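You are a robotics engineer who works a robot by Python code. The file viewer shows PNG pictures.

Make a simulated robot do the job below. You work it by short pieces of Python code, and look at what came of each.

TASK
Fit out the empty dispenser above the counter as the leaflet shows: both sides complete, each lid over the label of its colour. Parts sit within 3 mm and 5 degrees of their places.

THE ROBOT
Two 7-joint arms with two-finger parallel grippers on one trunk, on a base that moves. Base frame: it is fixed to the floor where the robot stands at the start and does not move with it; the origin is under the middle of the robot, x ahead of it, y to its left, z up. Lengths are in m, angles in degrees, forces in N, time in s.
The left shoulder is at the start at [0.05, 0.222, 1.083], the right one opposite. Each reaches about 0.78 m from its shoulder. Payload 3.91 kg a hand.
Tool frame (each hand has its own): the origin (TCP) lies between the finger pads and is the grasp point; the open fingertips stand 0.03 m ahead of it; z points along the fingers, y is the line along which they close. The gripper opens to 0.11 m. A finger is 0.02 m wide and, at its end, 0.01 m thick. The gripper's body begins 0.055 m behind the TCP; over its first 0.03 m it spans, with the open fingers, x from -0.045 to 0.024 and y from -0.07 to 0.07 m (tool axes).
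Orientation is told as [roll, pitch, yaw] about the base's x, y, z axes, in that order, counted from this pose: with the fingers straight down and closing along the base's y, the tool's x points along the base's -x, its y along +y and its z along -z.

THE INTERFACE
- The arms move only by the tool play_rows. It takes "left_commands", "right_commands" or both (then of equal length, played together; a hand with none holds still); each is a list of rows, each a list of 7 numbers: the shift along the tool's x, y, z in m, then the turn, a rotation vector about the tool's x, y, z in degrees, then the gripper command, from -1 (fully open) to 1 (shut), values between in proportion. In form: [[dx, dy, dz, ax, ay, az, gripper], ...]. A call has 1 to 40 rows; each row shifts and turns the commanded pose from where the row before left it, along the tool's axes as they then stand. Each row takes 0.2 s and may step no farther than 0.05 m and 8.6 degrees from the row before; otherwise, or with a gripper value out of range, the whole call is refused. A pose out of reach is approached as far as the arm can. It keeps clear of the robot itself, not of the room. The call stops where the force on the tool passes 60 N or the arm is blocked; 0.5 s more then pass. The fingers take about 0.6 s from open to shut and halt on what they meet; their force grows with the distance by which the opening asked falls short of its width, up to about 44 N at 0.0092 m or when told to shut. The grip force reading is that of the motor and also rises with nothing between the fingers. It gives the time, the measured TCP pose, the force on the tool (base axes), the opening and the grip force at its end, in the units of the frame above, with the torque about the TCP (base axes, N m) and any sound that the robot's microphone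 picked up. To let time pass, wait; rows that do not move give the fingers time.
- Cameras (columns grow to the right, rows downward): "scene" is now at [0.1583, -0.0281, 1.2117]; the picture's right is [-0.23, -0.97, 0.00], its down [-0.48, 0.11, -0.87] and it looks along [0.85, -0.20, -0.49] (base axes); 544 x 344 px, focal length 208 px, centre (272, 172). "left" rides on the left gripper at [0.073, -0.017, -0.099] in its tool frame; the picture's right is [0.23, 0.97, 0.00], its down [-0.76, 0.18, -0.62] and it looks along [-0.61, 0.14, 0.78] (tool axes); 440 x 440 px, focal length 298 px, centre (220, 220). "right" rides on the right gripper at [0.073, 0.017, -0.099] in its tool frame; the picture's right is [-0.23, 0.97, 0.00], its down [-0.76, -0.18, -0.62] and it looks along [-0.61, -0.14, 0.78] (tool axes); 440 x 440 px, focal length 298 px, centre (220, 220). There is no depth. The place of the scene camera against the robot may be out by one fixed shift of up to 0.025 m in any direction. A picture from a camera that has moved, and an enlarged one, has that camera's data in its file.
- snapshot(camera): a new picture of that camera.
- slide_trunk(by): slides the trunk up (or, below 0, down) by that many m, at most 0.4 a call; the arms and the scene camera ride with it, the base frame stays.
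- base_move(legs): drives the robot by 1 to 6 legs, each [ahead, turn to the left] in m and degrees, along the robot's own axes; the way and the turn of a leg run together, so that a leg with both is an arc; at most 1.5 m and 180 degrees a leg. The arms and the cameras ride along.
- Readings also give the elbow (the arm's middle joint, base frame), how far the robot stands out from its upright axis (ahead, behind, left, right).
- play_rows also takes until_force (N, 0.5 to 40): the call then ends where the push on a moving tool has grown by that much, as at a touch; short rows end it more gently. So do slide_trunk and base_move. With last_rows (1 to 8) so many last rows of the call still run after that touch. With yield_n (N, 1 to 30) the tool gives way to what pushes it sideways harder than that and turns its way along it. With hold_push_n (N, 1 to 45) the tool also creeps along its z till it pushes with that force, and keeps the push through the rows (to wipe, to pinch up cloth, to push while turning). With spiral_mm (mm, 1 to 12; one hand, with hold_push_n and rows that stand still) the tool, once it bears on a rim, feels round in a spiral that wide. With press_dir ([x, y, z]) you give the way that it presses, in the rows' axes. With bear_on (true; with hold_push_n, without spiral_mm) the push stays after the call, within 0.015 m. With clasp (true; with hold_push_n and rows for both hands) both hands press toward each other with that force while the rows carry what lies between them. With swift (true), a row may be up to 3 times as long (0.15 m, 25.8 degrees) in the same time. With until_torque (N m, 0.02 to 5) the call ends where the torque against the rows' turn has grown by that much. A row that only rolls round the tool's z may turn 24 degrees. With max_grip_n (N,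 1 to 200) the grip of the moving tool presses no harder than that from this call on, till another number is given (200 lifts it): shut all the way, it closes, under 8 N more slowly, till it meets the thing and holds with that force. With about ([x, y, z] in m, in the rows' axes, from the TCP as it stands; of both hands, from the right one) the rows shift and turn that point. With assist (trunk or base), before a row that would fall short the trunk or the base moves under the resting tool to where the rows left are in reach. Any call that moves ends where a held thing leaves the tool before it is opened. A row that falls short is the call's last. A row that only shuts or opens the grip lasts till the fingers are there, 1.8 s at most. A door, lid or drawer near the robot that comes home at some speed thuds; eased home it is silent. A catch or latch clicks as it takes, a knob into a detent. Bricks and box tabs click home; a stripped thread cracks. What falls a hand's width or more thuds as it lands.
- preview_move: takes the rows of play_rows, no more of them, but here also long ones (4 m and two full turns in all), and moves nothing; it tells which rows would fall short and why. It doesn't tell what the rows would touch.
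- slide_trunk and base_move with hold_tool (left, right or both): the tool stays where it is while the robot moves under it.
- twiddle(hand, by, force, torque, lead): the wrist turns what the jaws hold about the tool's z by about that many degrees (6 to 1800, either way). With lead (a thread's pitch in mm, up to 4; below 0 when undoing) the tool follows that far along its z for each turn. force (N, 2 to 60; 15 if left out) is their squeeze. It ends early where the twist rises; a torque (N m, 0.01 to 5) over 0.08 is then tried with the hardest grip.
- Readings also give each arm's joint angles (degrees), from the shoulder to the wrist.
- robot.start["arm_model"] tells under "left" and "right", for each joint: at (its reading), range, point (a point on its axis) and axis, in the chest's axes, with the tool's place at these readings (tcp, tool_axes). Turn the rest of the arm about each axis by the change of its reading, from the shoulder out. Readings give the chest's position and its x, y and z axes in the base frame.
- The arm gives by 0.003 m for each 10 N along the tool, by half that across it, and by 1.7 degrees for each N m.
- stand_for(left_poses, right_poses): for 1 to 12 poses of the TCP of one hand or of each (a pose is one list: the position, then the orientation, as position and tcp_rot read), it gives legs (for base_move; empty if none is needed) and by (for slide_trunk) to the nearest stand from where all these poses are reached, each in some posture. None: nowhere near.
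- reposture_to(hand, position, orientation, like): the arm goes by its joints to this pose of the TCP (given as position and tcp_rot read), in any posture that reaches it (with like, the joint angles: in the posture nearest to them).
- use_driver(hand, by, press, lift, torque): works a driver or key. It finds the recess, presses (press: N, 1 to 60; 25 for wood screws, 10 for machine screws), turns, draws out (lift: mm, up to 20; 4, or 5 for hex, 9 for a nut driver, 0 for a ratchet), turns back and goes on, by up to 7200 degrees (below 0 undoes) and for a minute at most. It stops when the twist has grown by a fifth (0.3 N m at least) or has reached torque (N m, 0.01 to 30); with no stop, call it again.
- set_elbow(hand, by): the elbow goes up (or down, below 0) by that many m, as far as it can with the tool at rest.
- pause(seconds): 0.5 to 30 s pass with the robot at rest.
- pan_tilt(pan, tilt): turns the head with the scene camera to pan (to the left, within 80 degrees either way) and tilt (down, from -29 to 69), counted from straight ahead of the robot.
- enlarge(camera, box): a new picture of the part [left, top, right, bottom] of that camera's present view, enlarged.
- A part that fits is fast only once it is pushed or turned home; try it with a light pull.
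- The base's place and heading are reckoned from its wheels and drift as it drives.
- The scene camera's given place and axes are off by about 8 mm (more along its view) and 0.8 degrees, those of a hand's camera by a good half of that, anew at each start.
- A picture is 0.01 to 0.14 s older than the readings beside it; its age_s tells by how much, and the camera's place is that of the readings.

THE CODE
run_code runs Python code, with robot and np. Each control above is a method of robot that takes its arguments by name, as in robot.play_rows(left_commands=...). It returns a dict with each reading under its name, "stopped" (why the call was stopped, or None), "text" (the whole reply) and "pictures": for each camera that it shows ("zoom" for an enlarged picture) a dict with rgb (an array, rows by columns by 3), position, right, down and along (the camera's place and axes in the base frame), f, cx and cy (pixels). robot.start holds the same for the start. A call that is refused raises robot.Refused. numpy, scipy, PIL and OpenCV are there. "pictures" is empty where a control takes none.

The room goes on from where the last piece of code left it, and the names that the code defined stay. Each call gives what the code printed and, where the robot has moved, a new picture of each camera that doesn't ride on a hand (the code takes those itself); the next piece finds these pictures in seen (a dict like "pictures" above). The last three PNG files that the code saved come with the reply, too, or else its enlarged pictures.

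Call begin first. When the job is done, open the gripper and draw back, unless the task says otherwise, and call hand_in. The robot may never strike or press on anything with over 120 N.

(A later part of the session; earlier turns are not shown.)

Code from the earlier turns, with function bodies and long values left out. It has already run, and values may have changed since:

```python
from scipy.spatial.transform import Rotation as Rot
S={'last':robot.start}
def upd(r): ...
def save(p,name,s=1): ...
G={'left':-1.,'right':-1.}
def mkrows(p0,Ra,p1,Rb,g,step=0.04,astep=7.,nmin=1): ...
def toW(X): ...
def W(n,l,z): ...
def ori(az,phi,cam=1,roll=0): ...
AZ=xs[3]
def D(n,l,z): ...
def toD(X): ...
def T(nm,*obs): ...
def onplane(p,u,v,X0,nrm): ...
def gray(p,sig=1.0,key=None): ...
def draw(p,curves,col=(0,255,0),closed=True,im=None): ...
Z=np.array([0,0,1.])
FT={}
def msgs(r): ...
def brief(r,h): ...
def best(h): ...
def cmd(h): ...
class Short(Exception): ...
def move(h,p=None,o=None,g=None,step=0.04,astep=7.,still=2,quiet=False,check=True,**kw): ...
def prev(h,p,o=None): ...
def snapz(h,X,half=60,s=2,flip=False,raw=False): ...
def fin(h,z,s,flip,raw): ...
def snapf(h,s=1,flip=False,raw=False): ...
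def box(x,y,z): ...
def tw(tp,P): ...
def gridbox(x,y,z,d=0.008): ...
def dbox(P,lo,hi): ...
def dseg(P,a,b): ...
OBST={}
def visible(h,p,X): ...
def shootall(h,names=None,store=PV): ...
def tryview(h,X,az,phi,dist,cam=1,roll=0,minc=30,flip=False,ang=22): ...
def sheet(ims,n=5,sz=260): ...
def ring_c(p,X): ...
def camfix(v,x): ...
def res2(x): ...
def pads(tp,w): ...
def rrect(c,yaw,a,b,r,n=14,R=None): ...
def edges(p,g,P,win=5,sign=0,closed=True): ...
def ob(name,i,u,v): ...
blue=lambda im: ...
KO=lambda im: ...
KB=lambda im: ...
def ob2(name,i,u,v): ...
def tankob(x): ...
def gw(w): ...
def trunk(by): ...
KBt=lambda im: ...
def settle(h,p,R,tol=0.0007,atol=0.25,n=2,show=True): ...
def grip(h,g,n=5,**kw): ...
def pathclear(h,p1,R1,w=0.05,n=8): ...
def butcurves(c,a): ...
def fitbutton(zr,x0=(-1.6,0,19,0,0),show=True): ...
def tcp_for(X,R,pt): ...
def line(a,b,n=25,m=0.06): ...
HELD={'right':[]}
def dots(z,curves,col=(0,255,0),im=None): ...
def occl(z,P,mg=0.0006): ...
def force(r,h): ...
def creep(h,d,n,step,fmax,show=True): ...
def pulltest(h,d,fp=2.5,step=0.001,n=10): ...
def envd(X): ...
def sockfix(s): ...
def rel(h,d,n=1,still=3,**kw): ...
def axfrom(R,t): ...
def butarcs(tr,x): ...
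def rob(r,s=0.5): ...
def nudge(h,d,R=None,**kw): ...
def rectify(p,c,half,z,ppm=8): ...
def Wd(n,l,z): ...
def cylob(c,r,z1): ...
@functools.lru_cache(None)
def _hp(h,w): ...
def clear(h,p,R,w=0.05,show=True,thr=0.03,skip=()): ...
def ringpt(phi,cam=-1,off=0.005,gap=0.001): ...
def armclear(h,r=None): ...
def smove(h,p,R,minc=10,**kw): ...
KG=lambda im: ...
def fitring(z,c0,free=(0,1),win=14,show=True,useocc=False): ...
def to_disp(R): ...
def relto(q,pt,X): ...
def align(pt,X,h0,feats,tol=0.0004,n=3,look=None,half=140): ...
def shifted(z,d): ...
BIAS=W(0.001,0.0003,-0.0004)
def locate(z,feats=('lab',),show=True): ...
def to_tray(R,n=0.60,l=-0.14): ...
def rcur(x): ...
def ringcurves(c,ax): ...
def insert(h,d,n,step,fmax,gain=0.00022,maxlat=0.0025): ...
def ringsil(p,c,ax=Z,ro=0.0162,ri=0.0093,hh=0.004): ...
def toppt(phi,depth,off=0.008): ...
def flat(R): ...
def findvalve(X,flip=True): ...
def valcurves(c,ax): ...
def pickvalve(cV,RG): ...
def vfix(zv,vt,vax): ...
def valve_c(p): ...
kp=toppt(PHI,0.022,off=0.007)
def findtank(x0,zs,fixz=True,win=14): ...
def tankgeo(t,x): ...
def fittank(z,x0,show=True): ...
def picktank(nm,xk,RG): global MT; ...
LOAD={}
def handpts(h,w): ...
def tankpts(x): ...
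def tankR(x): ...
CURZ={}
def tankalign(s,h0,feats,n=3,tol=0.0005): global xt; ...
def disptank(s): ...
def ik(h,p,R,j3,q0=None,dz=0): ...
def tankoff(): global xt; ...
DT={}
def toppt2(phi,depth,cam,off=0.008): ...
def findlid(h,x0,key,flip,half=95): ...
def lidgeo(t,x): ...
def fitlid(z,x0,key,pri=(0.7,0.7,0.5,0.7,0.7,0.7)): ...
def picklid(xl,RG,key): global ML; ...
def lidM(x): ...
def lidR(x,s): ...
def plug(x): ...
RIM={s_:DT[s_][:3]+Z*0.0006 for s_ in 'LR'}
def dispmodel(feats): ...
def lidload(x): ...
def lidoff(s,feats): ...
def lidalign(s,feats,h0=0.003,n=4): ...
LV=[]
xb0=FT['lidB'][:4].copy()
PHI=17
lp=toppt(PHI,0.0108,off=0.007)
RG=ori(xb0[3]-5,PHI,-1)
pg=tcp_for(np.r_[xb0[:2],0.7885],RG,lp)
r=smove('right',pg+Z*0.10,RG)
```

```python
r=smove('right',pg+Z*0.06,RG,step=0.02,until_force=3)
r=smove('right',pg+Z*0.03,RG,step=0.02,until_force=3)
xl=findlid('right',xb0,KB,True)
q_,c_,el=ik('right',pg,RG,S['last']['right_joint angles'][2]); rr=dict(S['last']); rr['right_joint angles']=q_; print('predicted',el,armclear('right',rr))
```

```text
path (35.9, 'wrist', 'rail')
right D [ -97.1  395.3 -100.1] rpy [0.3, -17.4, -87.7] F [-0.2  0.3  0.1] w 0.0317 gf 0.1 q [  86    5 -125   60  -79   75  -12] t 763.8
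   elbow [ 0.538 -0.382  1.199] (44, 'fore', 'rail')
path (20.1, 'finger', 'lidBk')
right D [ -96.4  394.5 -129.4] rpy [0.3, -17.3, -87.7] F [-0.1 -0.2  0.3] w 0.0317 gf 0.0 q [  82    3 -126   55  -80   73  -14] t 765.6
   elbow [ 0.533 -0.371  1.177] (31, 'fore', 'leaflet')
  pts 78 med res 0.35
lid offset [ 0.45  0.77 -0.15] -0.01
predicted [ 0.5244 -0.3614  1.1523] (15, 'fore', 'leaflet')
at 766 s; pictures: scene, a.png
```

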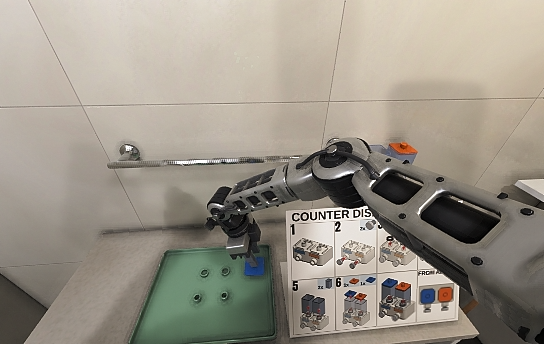

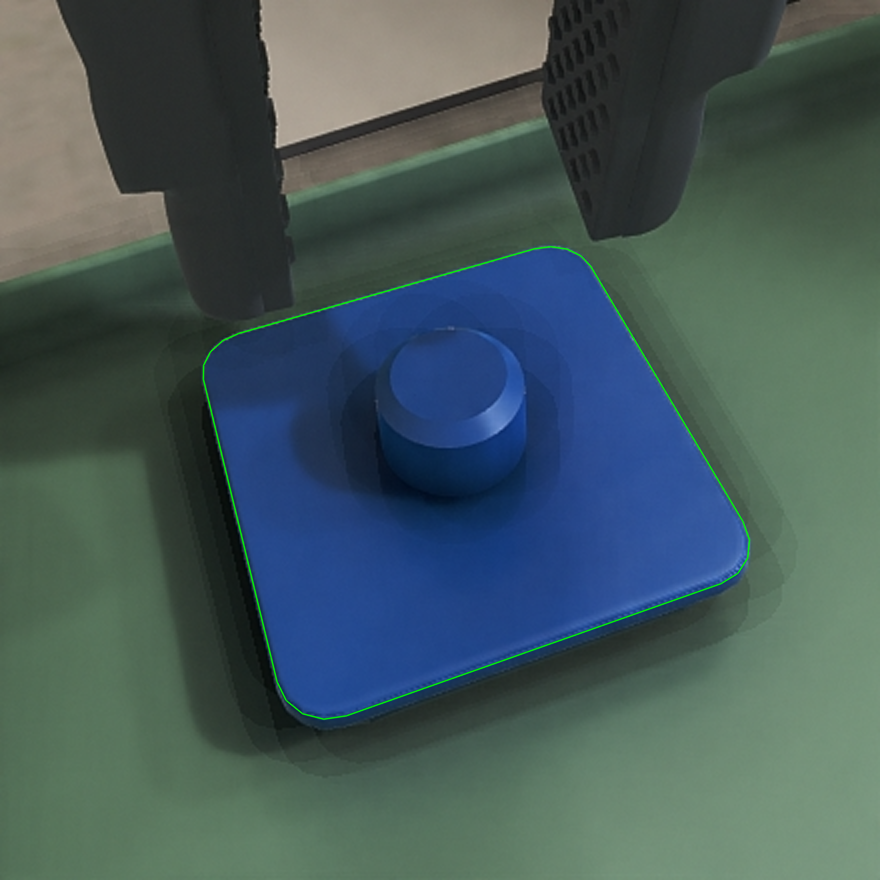

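```python
r=upd(robot.set_elbow(hand='right',by=0.015)); print(msgs(r),toW(r['right_elbow']),r['right_joint angles'],armclear('right'))
xl[2]=0.7754
xd=picklid(xl,RG,KB); print(armclear('right'))
OBST.pop('lidB');OBST.pop('lidBk')
```

```text
[] [ 0.5327 -0.3636  1.1916] [84.1, 0.9, -132.2, 54.8, -73.4, 69.3, -14.9] (36, 'fore', 'leaflet')
track [ 0.  -2.5  0.5]
right D [ -97.6  398.4 -159.3] rpy [0.2, -17.3, -87.6] F [-0. -0. -0.] w 0.0317 gf 0.0 q [  77    0 -128   48  -79   70  -17] t 768.4
lid in tool [ 5.41 -0.1  34.18 -0.07 -0.01  0.03] [48, 35] 0.67
corner over plate [-5.5998  0.571   1.5257]
right D [ -97.5  398.4 -159.4] rpy [0.2, -17.2, -87.8] F [0.2 0.1 0. ] w 0.0165 gf 32.1 q [  77    0 -128   48  -79   70  -17] t 770.5
right D [ -97.   397.4 -119.3] rpy [0.2, -17.2, -87.8] F [-0.3  0.7 -0. ] w 0.0165 gf 32.4 q [  84    3 -127   56  -78   73  -14] t 772.7
lid in tool [ 5.46 -0.03 34.13 -0.25 -0.11  0.02] [54, 27] 0.54
(40, 'fore', 'leaflet')
at 773 s; pictures: scene, a.png
```

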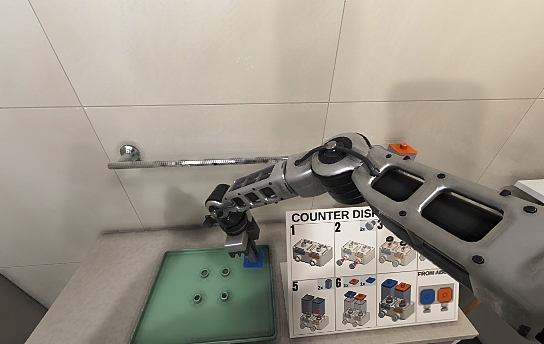

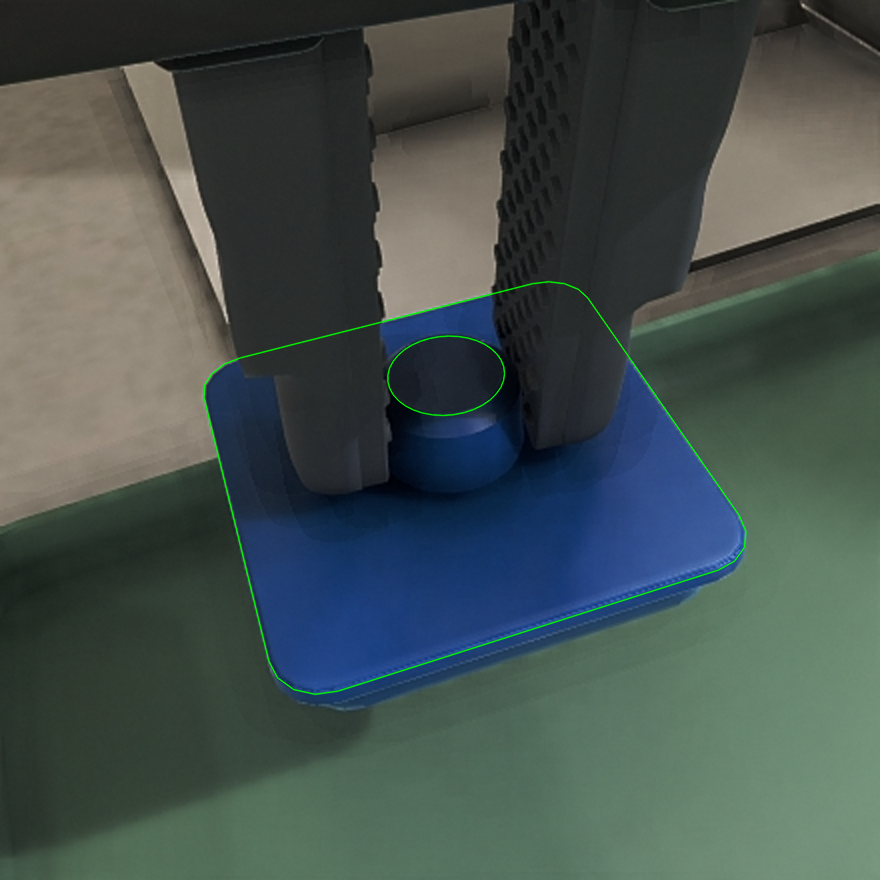

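```python
import inspect
print(xd)
p0,Rc=cmd('right'); print(p0, toD(p0))
print(RIM)
```

```text
[ 5.4617 -0.0309 34.1255 -0.2482 -0.1115  0.0245]
[ 0.6744 -0.0843  0.849 ] [-0.0961  0.4    -0.1196]
{'L': array([ 0.8716, -0.4142,  1.0799]), 'R': array([ 0.8863, -0.4892,  1.0799])}
at 773 s; pictures: none, as the robot has not moved
```

```python
lidload(xd); s='L'; RP=lidR(xd,s)
p0,Rc=cmd('right')
smove('right',p0+Z*0.06,Rc); smove('right',W(0.60,-0.17,1.0),Rc)
smove('right',W(0.58,-0.20,1.14),ori(-60,8,-1)); smove('right',W(0.66,-0.52,1.19),RP)
ph=tcp_for(RIM[s],RP,plug(xd)); print(toD(ph)*1e3)
smove('right',ph+Z*0.05,RP)
r=robot.snapshot(camera='right')
from PIL import Image
Image.fromarray(r['pictures']['right']['rgb']).resize((880,880)).save('a.png')
```

```text
path (34.8, 'wrist', 'rail')
right D [-96.4 397.3 -58.9] rpy [0.1, -17.2, -87.8] F [ 0.  -0.4  0.8] w 0.0165 gf 31.9 q [  91    6 -124   65  -77   77  -12] t 773.7
   elbow [ 0.54  -0.389  1.23 ] (43, 'fore', 'rail')
path (37.4, 'wrist', 'rail')
right D [-143.7  439.7   33. ] rpy [0.1, -17.4, -87.6] F [-0.4  0.5  0.1] w 0.0165 gf 32.3 q [ 102    4 -118   75  -71   85   -2] t 774.8
   elbow [ 0.536 -0.375  1.285] (122, 'fore', 'rail')
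path (71.9, 'load', 'leaflet')
right D [-161.7  411.   172.6] rpy [-0.1, -7.9, -48.8] F [-0.3 -0.2  0.3] w 0.0165 gf 32.2 q [ 116   20 -105   95  -71   90  -35] t 776.6
   elbow [ 0.52  -0.465  1.354] (205, 'fore', 'wall')
path (74.3, 'load', 'leaflet')
right D [-83.5  89.9 221.2] rpy [-0.5, -17.3, 5.9] F [ 0.5 -0.3 -0.2] w 0.0165 gf 32.3 q [ 126   75 -104  106  -90   96 -131] t 778.9
   elbow [ 0.399 -0.699  1.282] (169, 'fore', 'wall')
[ 29.301   38.8342 156.4637]
path (17.3, 'load', 'wall')
right D [ 27.8  36.5 208.6] rpy [-0.5, -17.3, 5.9] F [ 1.   0.2 -0.6] w 0.0165 gf 32.6 q [ 119   63 -108   73  -89   86 -152] t 780.2
   elbow [ 0.448 -0.659  1.297] (59, 'fore', 'wall')
at 780 s; pictures: scene, a.png
```

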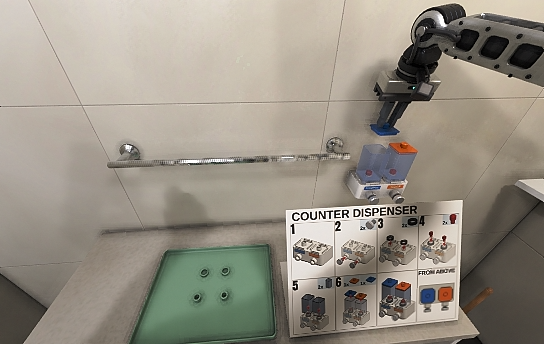

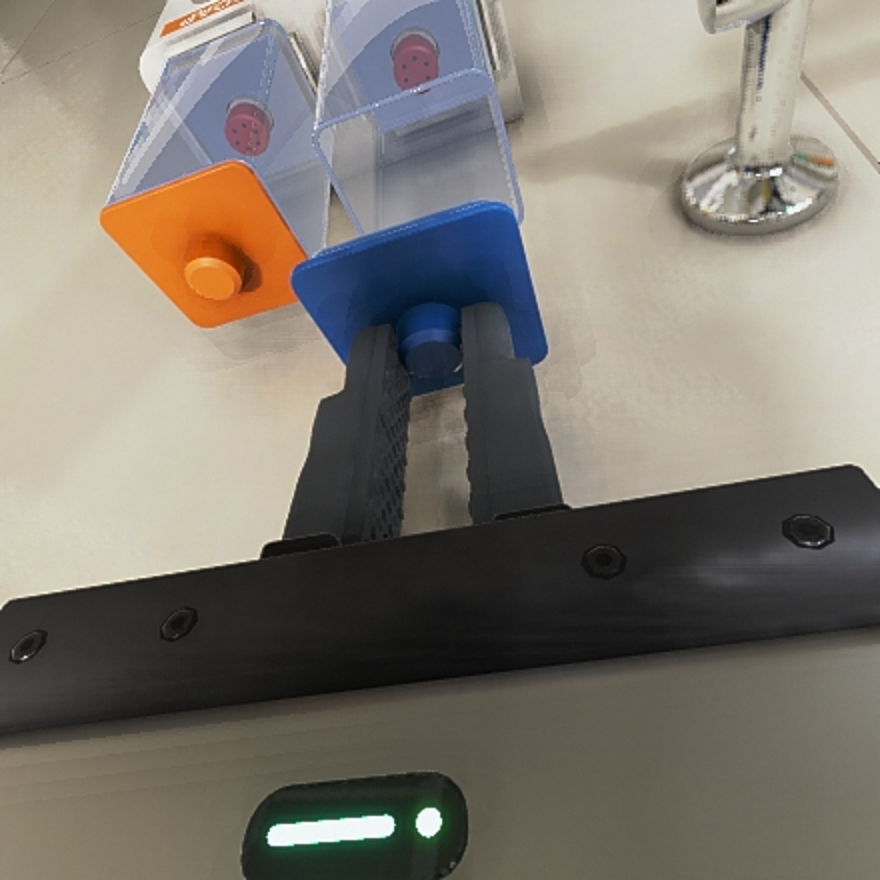

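```python
smove('right',ph+Z*0.010,RP,minc=5,step=0.01,until_force=3)
q,e,rv=lidoff(s,('rimL','valL','valR'))
save(dots(q,q['model']),'a.png')
```

```text
path (9.6, 'load', 'dtL')
right D [ 28.7  36.6 168.1] rpy [-0.5, -17.3, 5.9] F [-0.2  0.3 -0.6] w 0.0165 gf 32.9 q [ 115   65 -109   76  -90   81 -150] t 782.3
   elbow [ 0.445 -0.669  1.283] (59, 'fore', 'wall')
coarse [ 0.6  0.8 -1.1] locate [ 0.08 -0.17  0.78] [0.04 0.15 0.  ] n 93 med 0.25
 off [ 0.2  -1.22 11.63] turn [-0.32  0.1  -0.24]
at 782 s; pictures: scene, a.png
```

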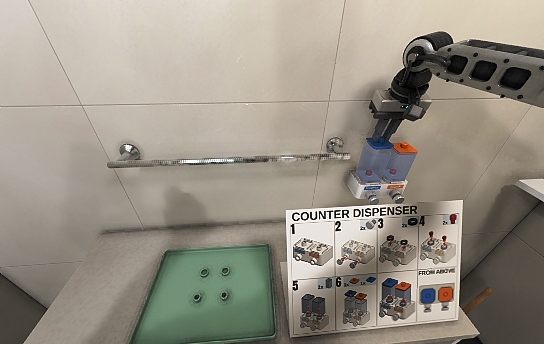

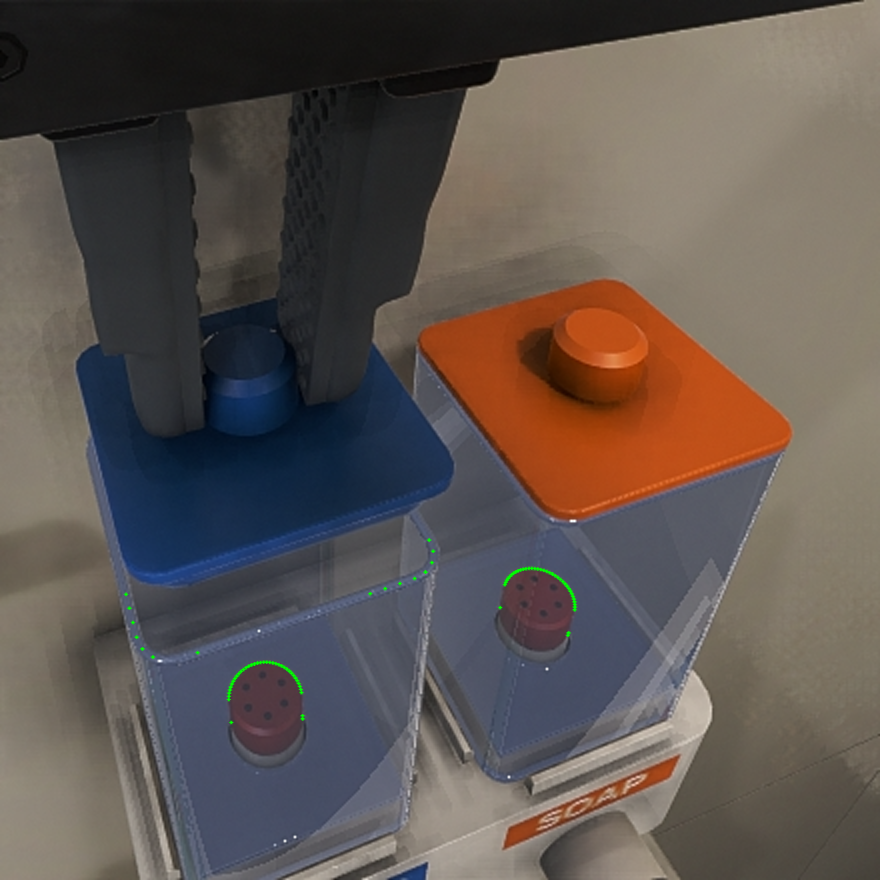

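```python
q,e=lidalign(s,('rimL','valL','valR'))
save(dots(q,q['model']),'a.png')
```

```text
coarse [ 0.5  0.8 -1.4] locate [ 0.35 -0.25  1.02] [ 0.04  0.18 -0.02] n 100 med 0.33
 off [ 0.28 -1.24 11.62] turn [-0.32  0.14 -0.26]
coarse [ 0.4 -0.4 -0.9] locate [ 0.23 -0.01  0.49] [ 0.04  0.09 -0.02] n 89 med 0.19
 off [-0.43  0.03  3.05] turn [0.2  0.09 0.28]
at 784 s; pictures: scene, a.png
```

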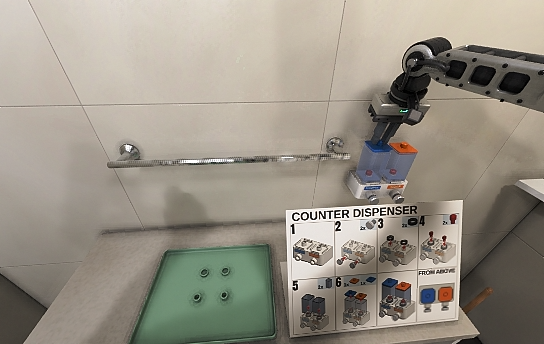

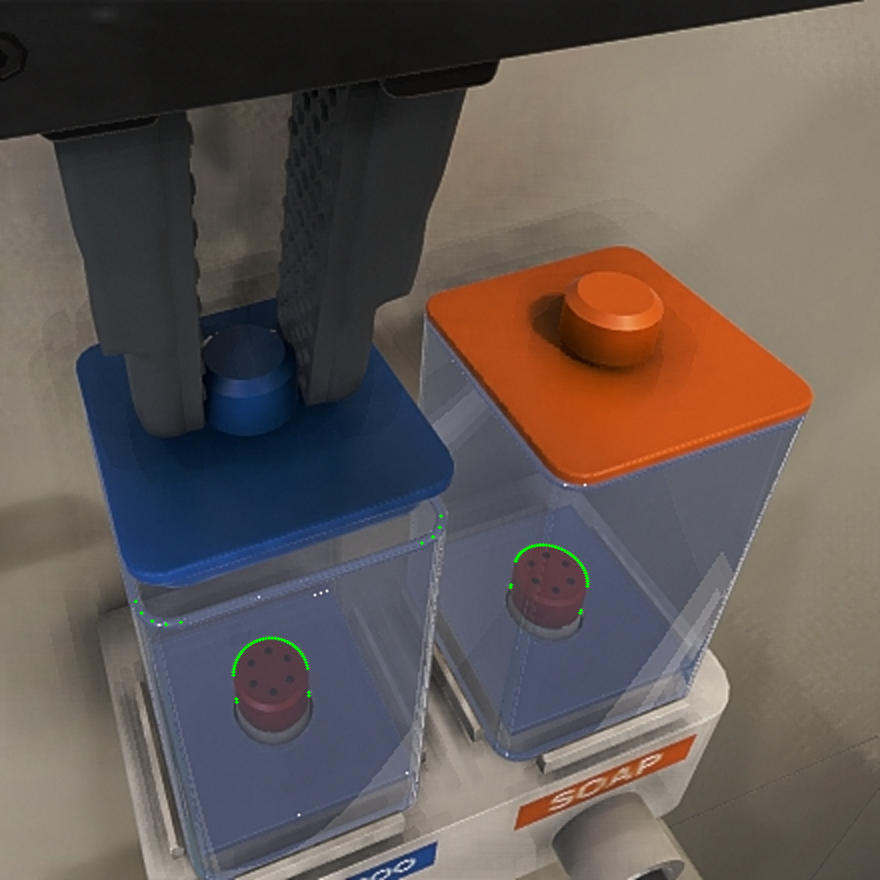

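```python
r=insert('right',-Z,14,0.0015,9)
q,e,rv=lidoff(s,('valL','valR'))
save(dots(q,q['model']),'a.png')
```

```text
1.5 [ 27.7  37.4 158.3] F [-0.  -0.1  0.1] T [0.01 0.03 0.01] 0.0165 []
3.0 [ 28.3  37.8 155.7] F [-0.1  0.2 -0.3] T [ 0.03  0.03 -0.02] 0.0165 []
4.5 [ 27.9  37.9 155. ] F [ 0.2  0.1 -0.6] T [ 0.02 -0.01 -0.01] 0.0165 []
6.0 [ 29.3  36.2 153.3] F [ 0.1 -0.1 -0.1] T [ 0.04 -0.01  0.01] 0.0165 []
7.5 [ 28.   38.1 152.2] F [0.3 0.5 0.2] T [-0.01 -0.01 -0.04] 0.0165 []
9.0 [ 27.3  37.7 151. ] F [-0.  -0.  -0.1] T [-0.03  0.02  0.01] 0.0165 []
10.5 [ 27.9  37.6 149.1] F [-0.2 -0.3 -0.8] T [ 0.02 -0.    0.  ] 0.0165 []
12.0 [ 27.9  37.6 148.9] F [-0.2  0.1  1.8] T [ 0.03 -0.04 -0.02] 0.0165 []
13.5 [ 27.9  37.7 148.9] F [ 0.8 -1.   4. ] T [ 0.03 -0.01 -0.02] 0.0165 []
15.0 [ 27.8  37.7 148.9] F [ 0.4 -1.2  7. ] T [0.   0.02 0.01] 0.0165 []
16.5 [ 27.8  37.7 148.9] F [ 0.1 -1.8  8.4] T [-0.01  0.   -0.04] 0.0165 []
18.0 [ 27.7  37.7 148.9] F [ 0.7 -0.5 11.1] T [-0.05 -0.01 -0.04] 0.0165 []
side shift [ 0.3 -0.9  0. ]
coarse [ 0.8  0.7 -0.8] locate [-0.43  0.32  0.88] [-0.01  0.   -0.02] n 69 med 0.15
 off [-0.05  0.34 -7.65] turn [ 0.14 -0.5   0.17]
at 795 s; pictures: scene, a.png
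```

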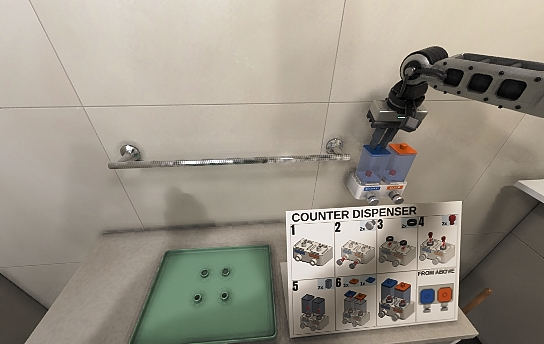

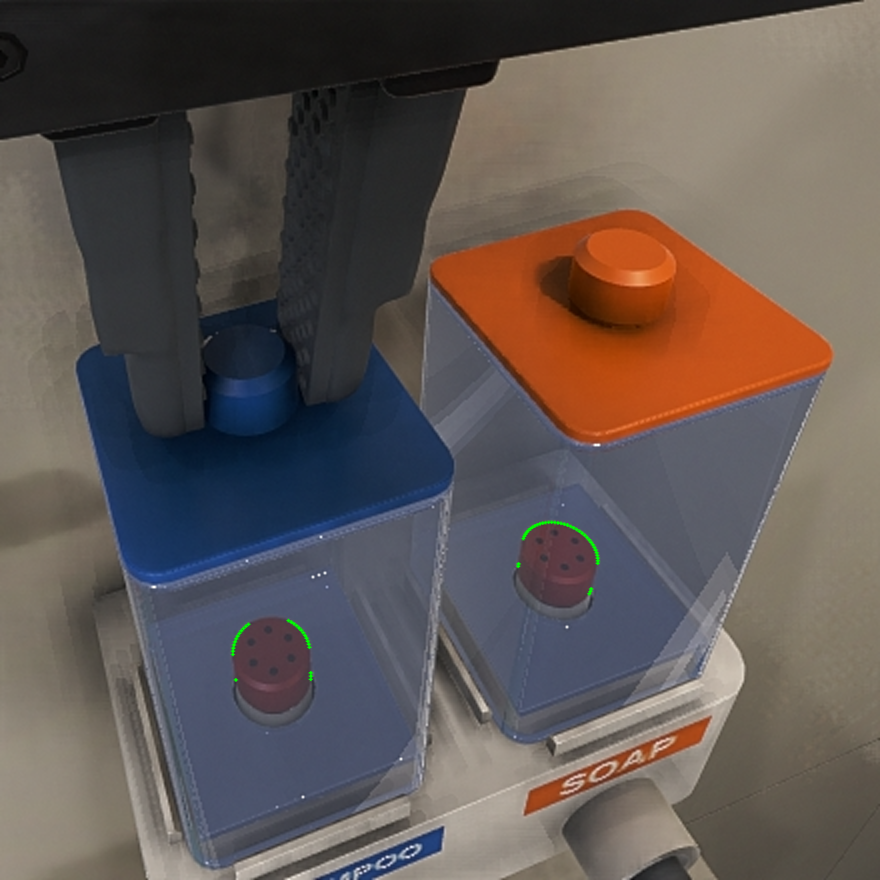

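```python
r=insert('right',-Z,4,0.0015,17)
for i in range(14):
    r=creep('right',Z,1,0.0012,50)
    if force(r,'right')[2]<2.2: break
grip('right',gw(0.032),5); LOAD.clear(); HELD['right']=[]
nudge('right',Z*0.04,step=0.01)
z=snapz('right',D(0.02,0.0,0.085),150,2,True); save(z['rgb'],'a.png') if isinstance(z,dict) else None
```

```text
1.5 [ 27.7  37.7 148.8] F [ 0.5 -0.7 12.8] T [-0.02  0.02 -0.04] 0.0165 []
3.0 [ 27.6  37.8 148.8] F [-0.3 -1.2 16. ] T [-0.03 -0.   -0.05] 0.0165 []
4.5 [ 27.5  37.8 148.8] F [-0.4 -1.5 17.2] T [-0.06 -0.03 -0.05] 0.0165 []
side shift [-0.2 -0.6  0. ]
1.2 [ 27.5  37.8 148.8] F [-0.3 -1.5 17. ] T [-0.05 -0.05 -0.05] 0.0165 []
1.2 [ 27.7  37.8 148.8] F [-3.3 -0.5 14.1] T [-0.06 -0.14 -0.03] 0.0165 []
1.2 [ 27.8  37.7 148.8] F [-2.9  0.  12.2] T [-0.03 -0.06 -0.04] 0.0165 []
1.2 [ 27.8  37.7 148.8] F [-2.8 -0.4 10.5] T [-0.06 -0.08 -0.02] 0.0165 []
1.2 [ 27.9  37.7 148.8] F [-2.3  0.3  8.9] T [ 0.   -0.08 -0.03] 0.0165 []
1.2 [ 27.9  37.7 148.8] F [-2.2  0.4  7.8] T [-0.02 -0.06 -0.06] 0.0165 []
1.2 [ 28.   37.7 148.8] F [-1.7  1.2  6.2] T [ 0.03 -0.05 -0.02] 0.0165 []
1.2 [ 28.4  37.4 148.7] F [-1.1  0.8  2.9] T [ 0.02  0.05 -0.01] 0.0165 ['heard: pop']
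1.2 [ 28.1  37.1 149. ] F [-1.   0.2  2.1] T [ 0.04  0.06 -0.02] 0.0165 []
right D [ 29.5  36.8 147.5] rpy [0.1, -17.2, 6.3] F [-0.2  0.   0.5] w 0.0325 gf 0.2 q [ 113   66 -110   76  -90   78 -150] t 806.7
right D [ 28.8  36.5 189.5] rpy [0.1, -17.2, 6.3] F [-0.5 -0.1 -0.3] w 0.0325 gf 0.0 q [ 116   64 -108   74  -89   84 -152] t 808.9
at 809 s; pictures: scene, a.png
```

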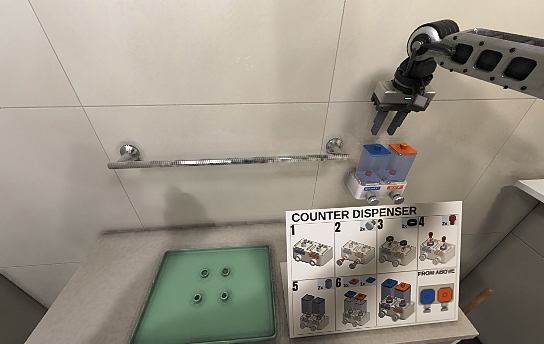

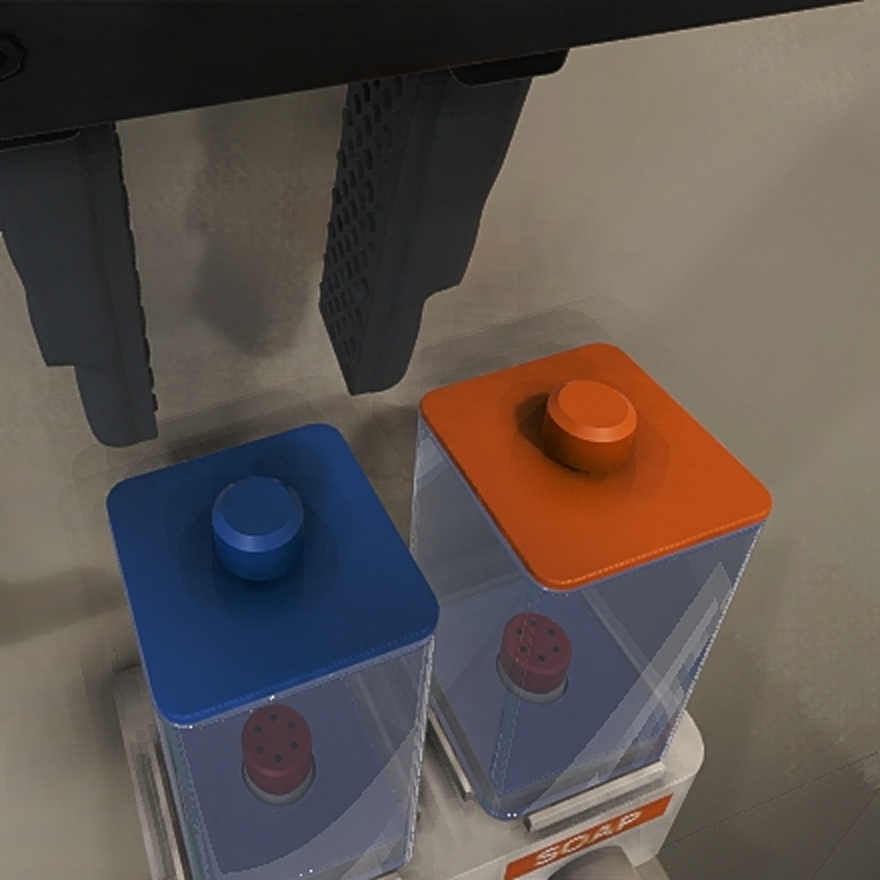

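```python
p0,Rc=cmd('right')
smove('right',D(-0.06,0.0,0.21),ori(-6,25,-1))
smove('right',D(-0.075,-0.03,0.15),ori(-6,35,-1))
z1=snapz('right',D(0.02,0.0,0.05),130,2,True); save(z1['rgb'],'a.png')
smove('right',D(-0.07,-0.01,0.145),ori(-8,52,-1))
z2=snapz('right',D(0.02,0.0,0.07),130,2,True); save(z2['rgb'],'b.png')
```

```text
path (20.5, 'body', 'wall')
right D [-60.6  -1.8 211.4] rpy [0.0, -24.9, 4.7] F [-1.4 -0.3  0. ] w 0.0325 gf 0.1 q [ 125   86 -103  101  -98   90 -146] t 810.1
   elbow [ 0.358 -0.727  1.249] (169, 'fore', 'wall')
path (52.9, 'finger', 'lidR')
right D [-74.2 -31.5 151.6] rpy [-0.2, -35.0, 4.9] F [ 0.3 -0.1 -0.5] w 0.0325 gf 0.1 q [ 124  101 -110  112 -110   75 -146] t 811.2
   elbow [ 0.303 -0.741  1.204] (206, 'fore', 'leaflet')
path (46.0, 'finger', 'lidR')
right D [-68.6 -11.9 147.3] rpy [0.0, -52.1, 2.8] F [ 0.  -0.   0.2] w 0.0325 gf 0.0 q [ 120  106 -114  123 -131   61 -131] t 812.4
   elbow [ 0.27  -0.742  1.191] (175, 'fore', 'leaflet')
at 812 s; pictures: scene, a.png, b.png
```

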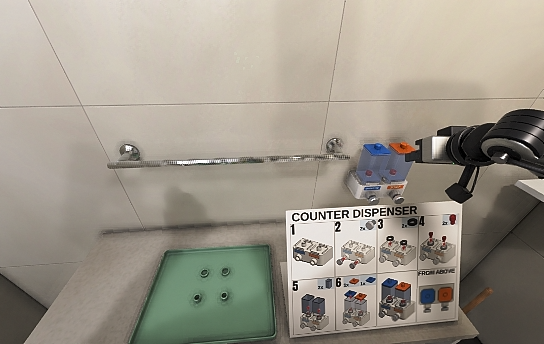

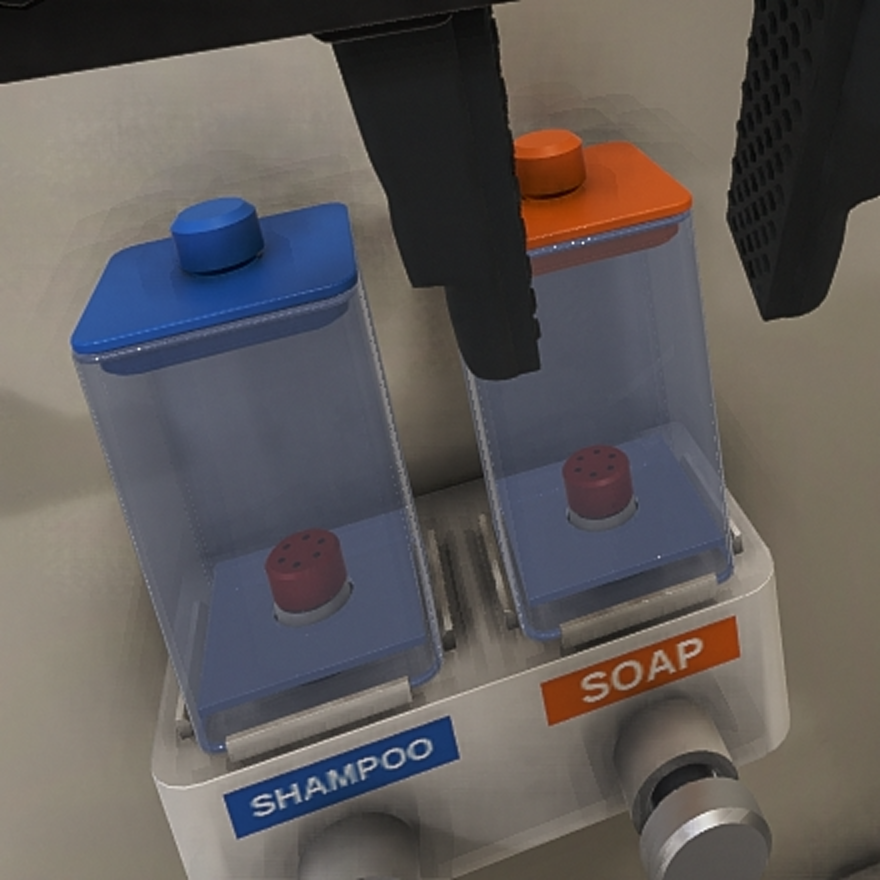

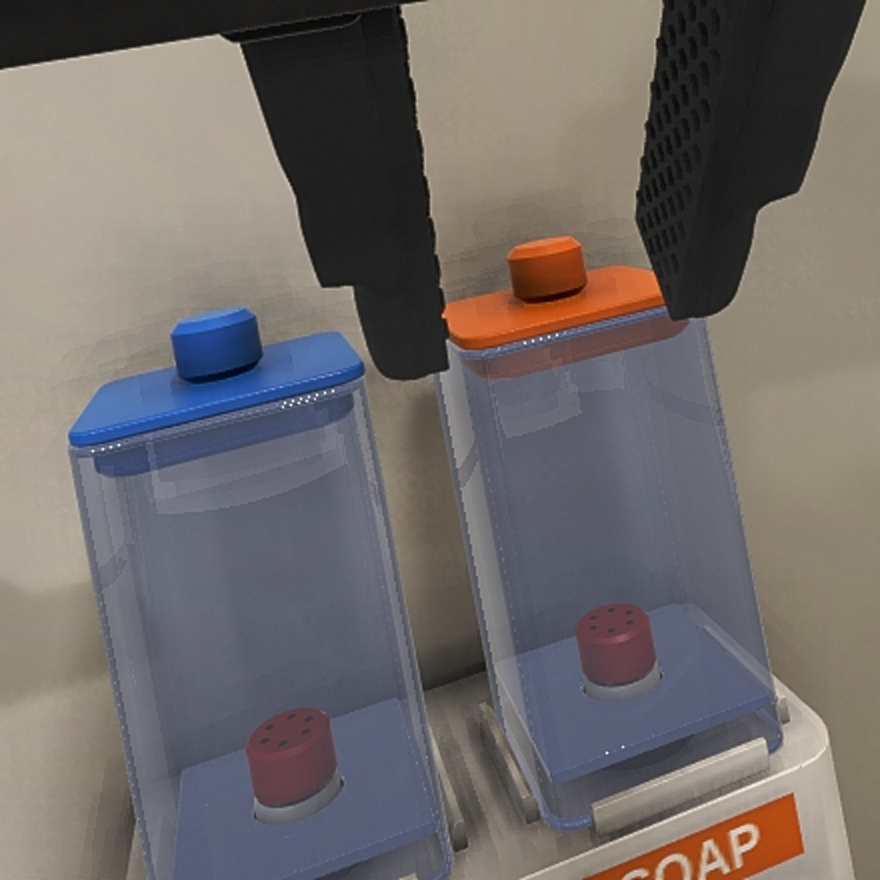

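```python
print(PHI,kp,lp,DT,AZ,BIAS)
print({k:(toD(v)*1e3).round(1) for k,v in RIM.items()})
print(OBST.keys())
```

```text
17 [-0.0025  0.      0.0106] [ 0.0001 -0.      0.0217] {'L': array([ 0.8716, -0.4142,  1.0793, -0.1674]), 'R': array([ 0.8863, -0.4892,  1.0793, -0.7382])} 11.06965325991213 [ 0.0009  0.0005 -0.0004]
{'L': array([ 34.2,  38.3, 111.4]), 'R': array([ 34.2, -38. , 111.3])}
dict_keys(['rimF', 'rimB', 'sl_butL', 'sl_butR', 'valL', 'valR', 'but', 'valves', 'dtL', 'dtR', 'lidR'])
at 812 s; pictures: none, as the robot has not moved
```

```python
for phi in (45,52,60,70):
  for nn,zz in ((0.026,0.078),(0.020,0.080)):
    R=ori(-0.2,phi,-1); P=D(nn,0.0383,zz)
    print(phi,nn,zz,end=' '); clear('right',P,R,0.061,thr=0.02)
    p0,Ra=cmd('right')
    print('    ',robot.preview_move(right_commands=mkrows(p0,Ra,P,R,G['right'],0.04,7.)[:40])['text'][:200])
```

```text
@functools.lru_cache(None)
45 0.026 0.078 [(-2.5, 'finger', 'dtR'), (-1.4, 'finger', 'lidR'), (1.8, 'finger', 'dtL'), (6.3, 'body', 'lidR'), (13.7, 'cam', 'leaflet'), (17.1, 'body', 'dtL')]
     every row is in reach
45 0.02 0.08 [(-2.5, 'finger', 'dtR'), (0.4, 'finger', 'lidR'), (1.9, 'finger', 'dtL'), (11.1, 'cam', 'leaflet'), (11.4, 'body', 'lidR')]
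     every row is in reach
52 0.026 0.078 [(-2.5, 'finger', 'dtR'), (1.7, 'cam', 'leaflet'), (1.8, 'finger', 'dtL'), (2.6, 'finger', 'lidR'), (8.7, 'body', 'lidR'), (18.5, 'body', 'dtL')]
     every row is in reach
52 0.02 0.08 [(-2.5, 'finger', 'dtR'), (-0.2, 'cam', 'leaflet'), (1.9, 'finger', 'dtL'), (4.4, 'finger', 'lidR'), (14.9, 'body', 'lidR')]
     every row is in reach
60 0.026 0.078 [(-2.5, 'finger', 'dtR'), (-1.6, 'cam', 'leaflet'), (1.8, 'finger', 'dtL'), (7.1, 'finger', 'lidR'), (14.8, 'body', 'lidR')]
     every row is in reach
60 0.02 0.08 [(-3.0, 'cam', 'leaflet'), (-2.5, 'finger', 'dtR'), (1.9, 'finger', 'dtL'), (8.3, 'finger', 'lidR')]
     every row is in reach
70 0.026 0.078 [(-2.6, 'cam', 'leaflet'), (-2.5, 'finger', 'dtR'), (1.8, 'finger', 'dtL'), (12.4, 'finger', 'lidR'), (16.3, 'wrist', 'leaflet')]
     right hand would fall short: row 4 (row 4: joint 3, 5 at its end (1 is at the shoulder); short by 0.033 m and 5.0 degrees; another posture of the arm reaches the last pose; with assist the robot looks
70 0.02 0.08 [(-3.0, 'cam', 'leaflet'), (-2.5, 'finger', 'dtR'), (1.9, 'finger', 'dtL'), (12.6, 'finger', 'lidR'), (15.5, 'wrist', 'leaflet')]
     right hand would fall short: row 4 (row 4: joint 3, 5 at its end (1 is at the shoulder); short by 0.032 m and 5.0 degrees; another posture of the arm reaches the last pose; with assist the robot looks
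at 812 s; pictures: scene
```

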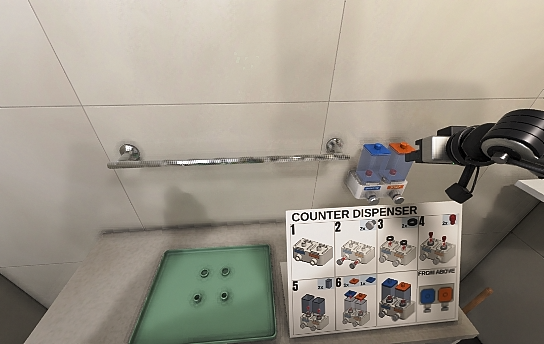

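```python
RT_=ori(-3,17,-1)
for az in (-0.2,):
  for phi in (17,22):
    R=ori(az,phi,-1)
    for dz in (0,0.003,0.006):
        P=tcp_for(RIM['L'],R,kp)+Z*dz; print(phi,dz,(toD(P)*1e3).round(1),end=' '); clear('right',P,R,0.060,thr=0.02)
    p0,Ra=cmd('right')
    print('    ',robot.preview_move(right_commands=mkrows(p0,Ra,P,R,G['right'],0.04,7.)[:40])['text'][:200])
```

```text
17 0 [ 28.7  38.3 120.7] [(-2.7, 'finger', 'lidR'), (1.0, 'finger', 'dtR'), (1.3, 'finger', 'dtL')]
17 0.003 [ 28.7  38.3 123.7] [(-2.7, 'finger', 'lidR'), (1.3, 'finger', 'dtL'), (4.0, 'finger', 'dtR')]
17 0.006 [ 28.7  38.3 126.7] [(-2.7, 'finger', 'lidR'), (1.3, 'finger', 'dtL'), (7.0, 'finger', 'dtR')]
     every row is in reach
22 0 [ 27.9  38.4 120.2] [(-2.7, 'finger', 'lidR'), (-0.2, 'finger', 'dtR'), (1.3, 'finger', 'dtL')]
22 0.003 [ 27.9  38.4 123.2] [(-2.7, 'finger', 'lidR'), (1.3, 'finger', 'dtL'), (2.8, 'finger', 'dtR')]
22 0.006 [ 27.9  38.4 126.2] [(-2.7, 'finger', 'lidR'), (1.3, 'finger', 'dtL'), (5.8, 'finger', 'dtR')]
     every row is in reach
at 812 s; pictures: scene
```

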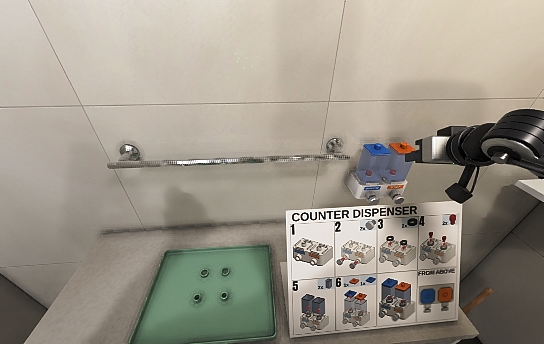

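```python
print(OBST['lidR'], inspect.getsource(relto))
RK=ori(-0.2,17,-1); PK=tcp_for(RIM['L'],RK,kp)+Z*0.005
smove('right',D(-0.06,0.02,0.20),ori(-4,25,-1),g=gw(0.063))
smove('right',PK+Z*0.045,RK)
def koff(s):
    z=snapz('right',D(0.02,0.0,0.07),150,2,True); CURZ['z']=z; q=locate(z,('lab','valL','valR'))
    e=relto(q,kp,RIM[s]); rv=Rot.from_matrix(q['tool'][1]@RK.T).as_rotvec(degrees=True); print(' off',(e*1e3).round(2),'turn',toW(rv).round(2)); return q,e,rv
q,e,rv=koff('L'); save(dots(q,q['model']),'a.png')
```

```text
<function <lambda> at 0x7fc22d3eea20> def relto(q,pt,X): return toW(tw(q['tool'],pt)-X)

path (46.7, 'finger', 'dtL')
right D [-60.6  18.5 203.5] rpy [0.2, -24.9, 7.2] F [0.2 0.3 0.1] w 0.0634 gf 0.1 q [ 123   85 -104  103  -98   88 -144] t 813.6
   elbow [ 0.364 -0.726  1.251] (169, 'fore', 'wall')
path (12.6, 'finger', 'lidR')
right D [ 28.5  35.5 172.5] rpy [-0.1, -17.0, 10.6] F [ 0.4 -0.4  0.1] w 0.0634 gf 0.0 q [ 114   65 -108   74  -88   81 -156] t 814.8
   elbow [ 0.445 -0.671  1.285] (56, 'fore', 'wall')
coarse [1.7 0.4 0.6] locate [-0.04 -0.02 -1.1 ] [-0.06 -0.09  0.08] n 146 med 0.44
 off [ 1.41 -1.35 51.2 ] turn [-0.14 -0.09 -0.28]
at 815 s; pictures: scene, a.png
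```

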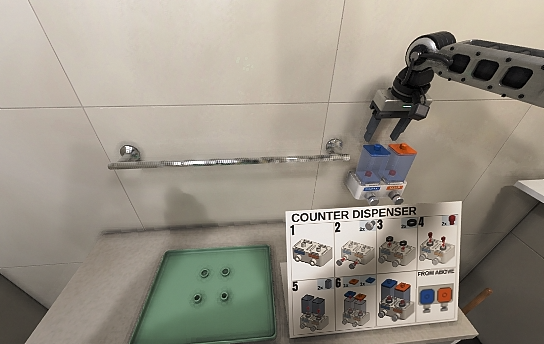

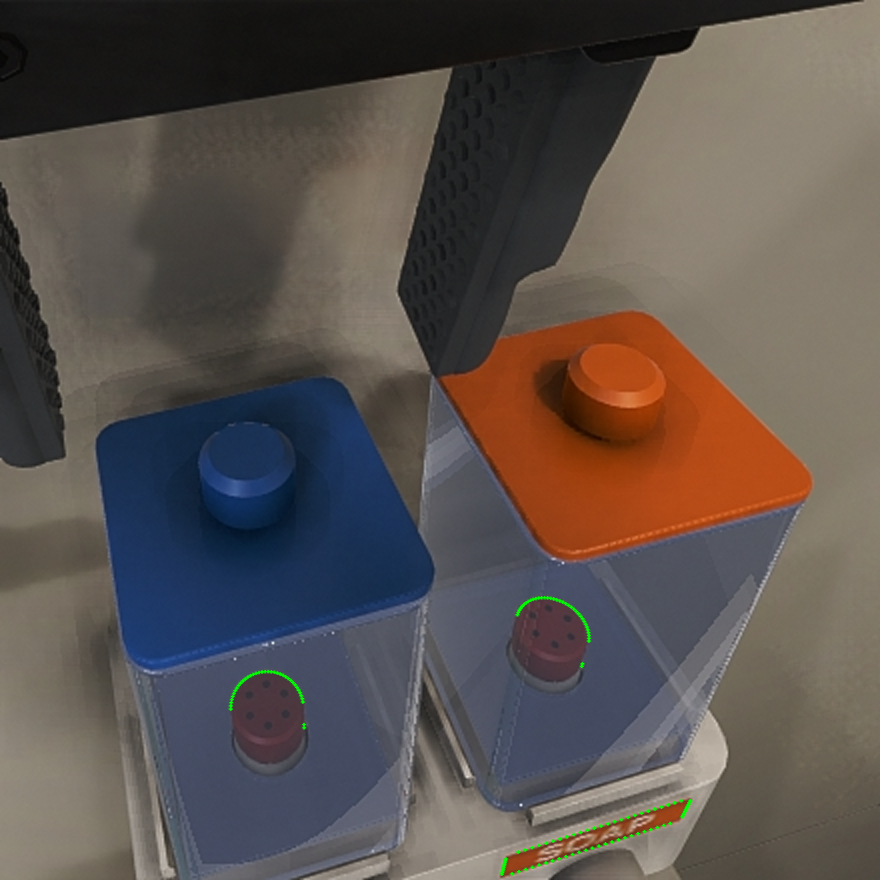

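```python
r=nudge('right',W(-e[0],-e[1],0.030-e[2]),step=0.008,until_force=3,still=3)
q,e,rv=koff('L')
assert abs(e[1])<0.0015
r=nudge('right',W(-e[0]*.7,-e[1]*.7,0.004-e[2]),step=0.005,until_force=3,still=3)
q,e,rv=koff('L')
save(dots(q,q['model']),'a.png')
```

```text
right D [ 27.8  36.5 151.9] rpy [-0.1, -17.1, 10.8] F [0.1 0.  0.1] w 0.0634 gf 0.0 q [ 115   66 -112   76  -88   78 -155] t 816.4
coarse [ 0.7  1.3 -1. ] locate [ 0.15  0.01 -0.12] [-0.05 -0.07 -0.09] n 178 med 0.53
 off [-0.01 -0.48 30.29] turn [-0.18 -0.17 -0.31]
right D [ 25.3  37.6 126.6] rpy [-0.1, -17.1, 10.8] F [ 0.1  0.2 -0.1] w 0.0634 gf 0.0 q [ 112   67 -113   78  -88   74 -154] t 818.4
coarse [ 1.1  0.5 -0.4] locate [ 0.4  -0.14 -0.59] [-0.04 -0.06 -0.12] n 222 med 0.47
 off [-0.81  0.14  3.76] turn [-0.16 -0.18 -0.37]
at 818 s; pictures: scene, a.png
```

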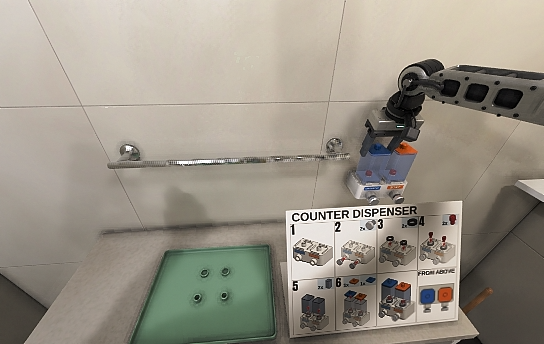

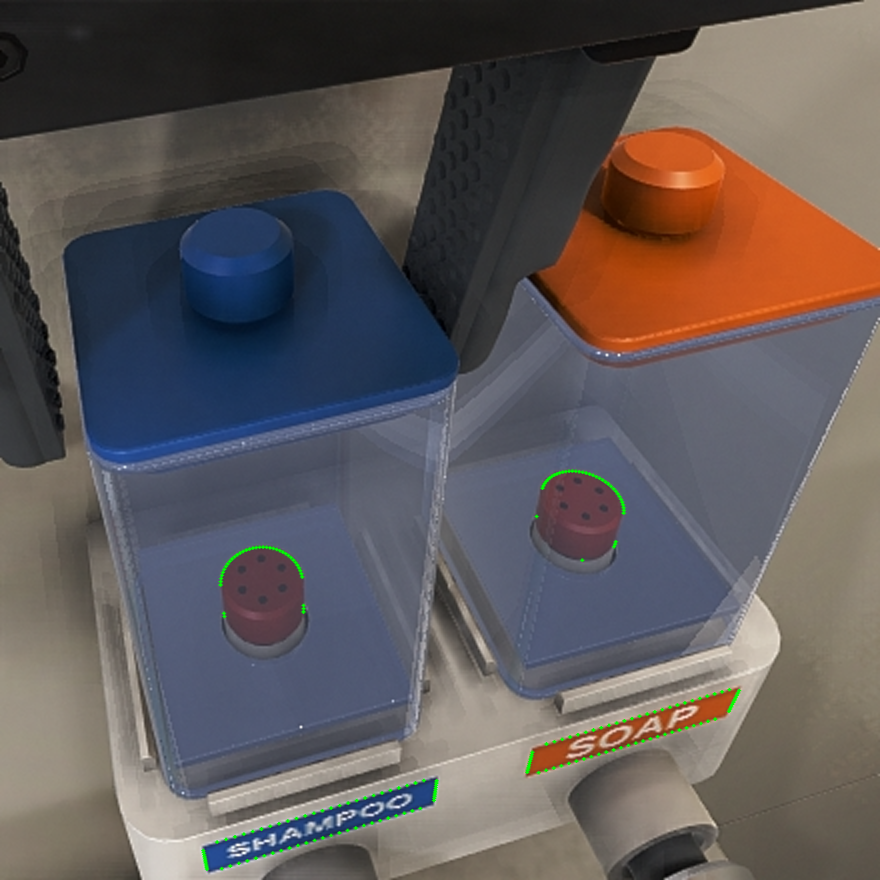

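```python
r=grip('right',1,8,max_grip_n=6); print(toW(r['right_torque']).round(2))
r=grip('right',1,6,max_grip_n=20); print(toW(r['right_torque']).round(2))
f=pulltest('right',Z,fp=3.0,step=0.001,n=6); print(f)
q,e,rv=koff('L')
save(dots(q,q['model']),'a.png')
```

```text
right D [ 25.3  37.6 126.7] rpy [-0.1, -17.1, 10.8] F [-0.1  0.2 -0.1] w 0.0556 gf 6.4 q [ 112   67 -113   78  -88   74 -154] t 820.5
[ 0.03 -0.02 -0.01]
right D [ 25.3  37.6 126.7] rpy [-0.1, -17.1, 10.8] F [-0.3  0.1  0.1] w 0.0555 gf 21.6 q [ 112   67 -113   78  -89   74 -154] t 821.8
[-0.01  0.   -0.02]
1.0 [ 26.1  37.  125.4] F [-0.   0.4  0.3] T [-0.01  0.01  0.02] 0.0555 []
1.0 [ 26.5  38.5 126.8] F [-0.   0.   0.2] T [-0.02 -0.03  0.02] 0.0555 []
1.0 [ 27.1  37.7 128.3] F [ 0.3  0.  -0.8] T [-0.03  0.01 -0.04] 0.0555 []
1.0 [ 27.4  37.7 129.4] F [-0.2 -0.  -0.6] T [-0.01 -0.04  0.  ] 0.0555 []
1.0 [ 27.   38.5 130.5] F [-0.1 -0.4 -0.7] T [0.05 0.04 0.  ] 0.0555 []
1.0 [ 26.7  38.5 130.2] F [ 0.4  0.2 -0.8] T [ 0.    0.02 -0.02] 0.0555 []
0.79
coarse [ 1.2 -0.3 -0. ] locate [ 0.25  0.18 -0.48] [-0.07 -0.1  -0.14] n 240 med 0.6
 off [-0.15  0.24  9.09] turn [-0.19 -0.16 -0.35]
at 827 s; pictures: scene, a.png
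```

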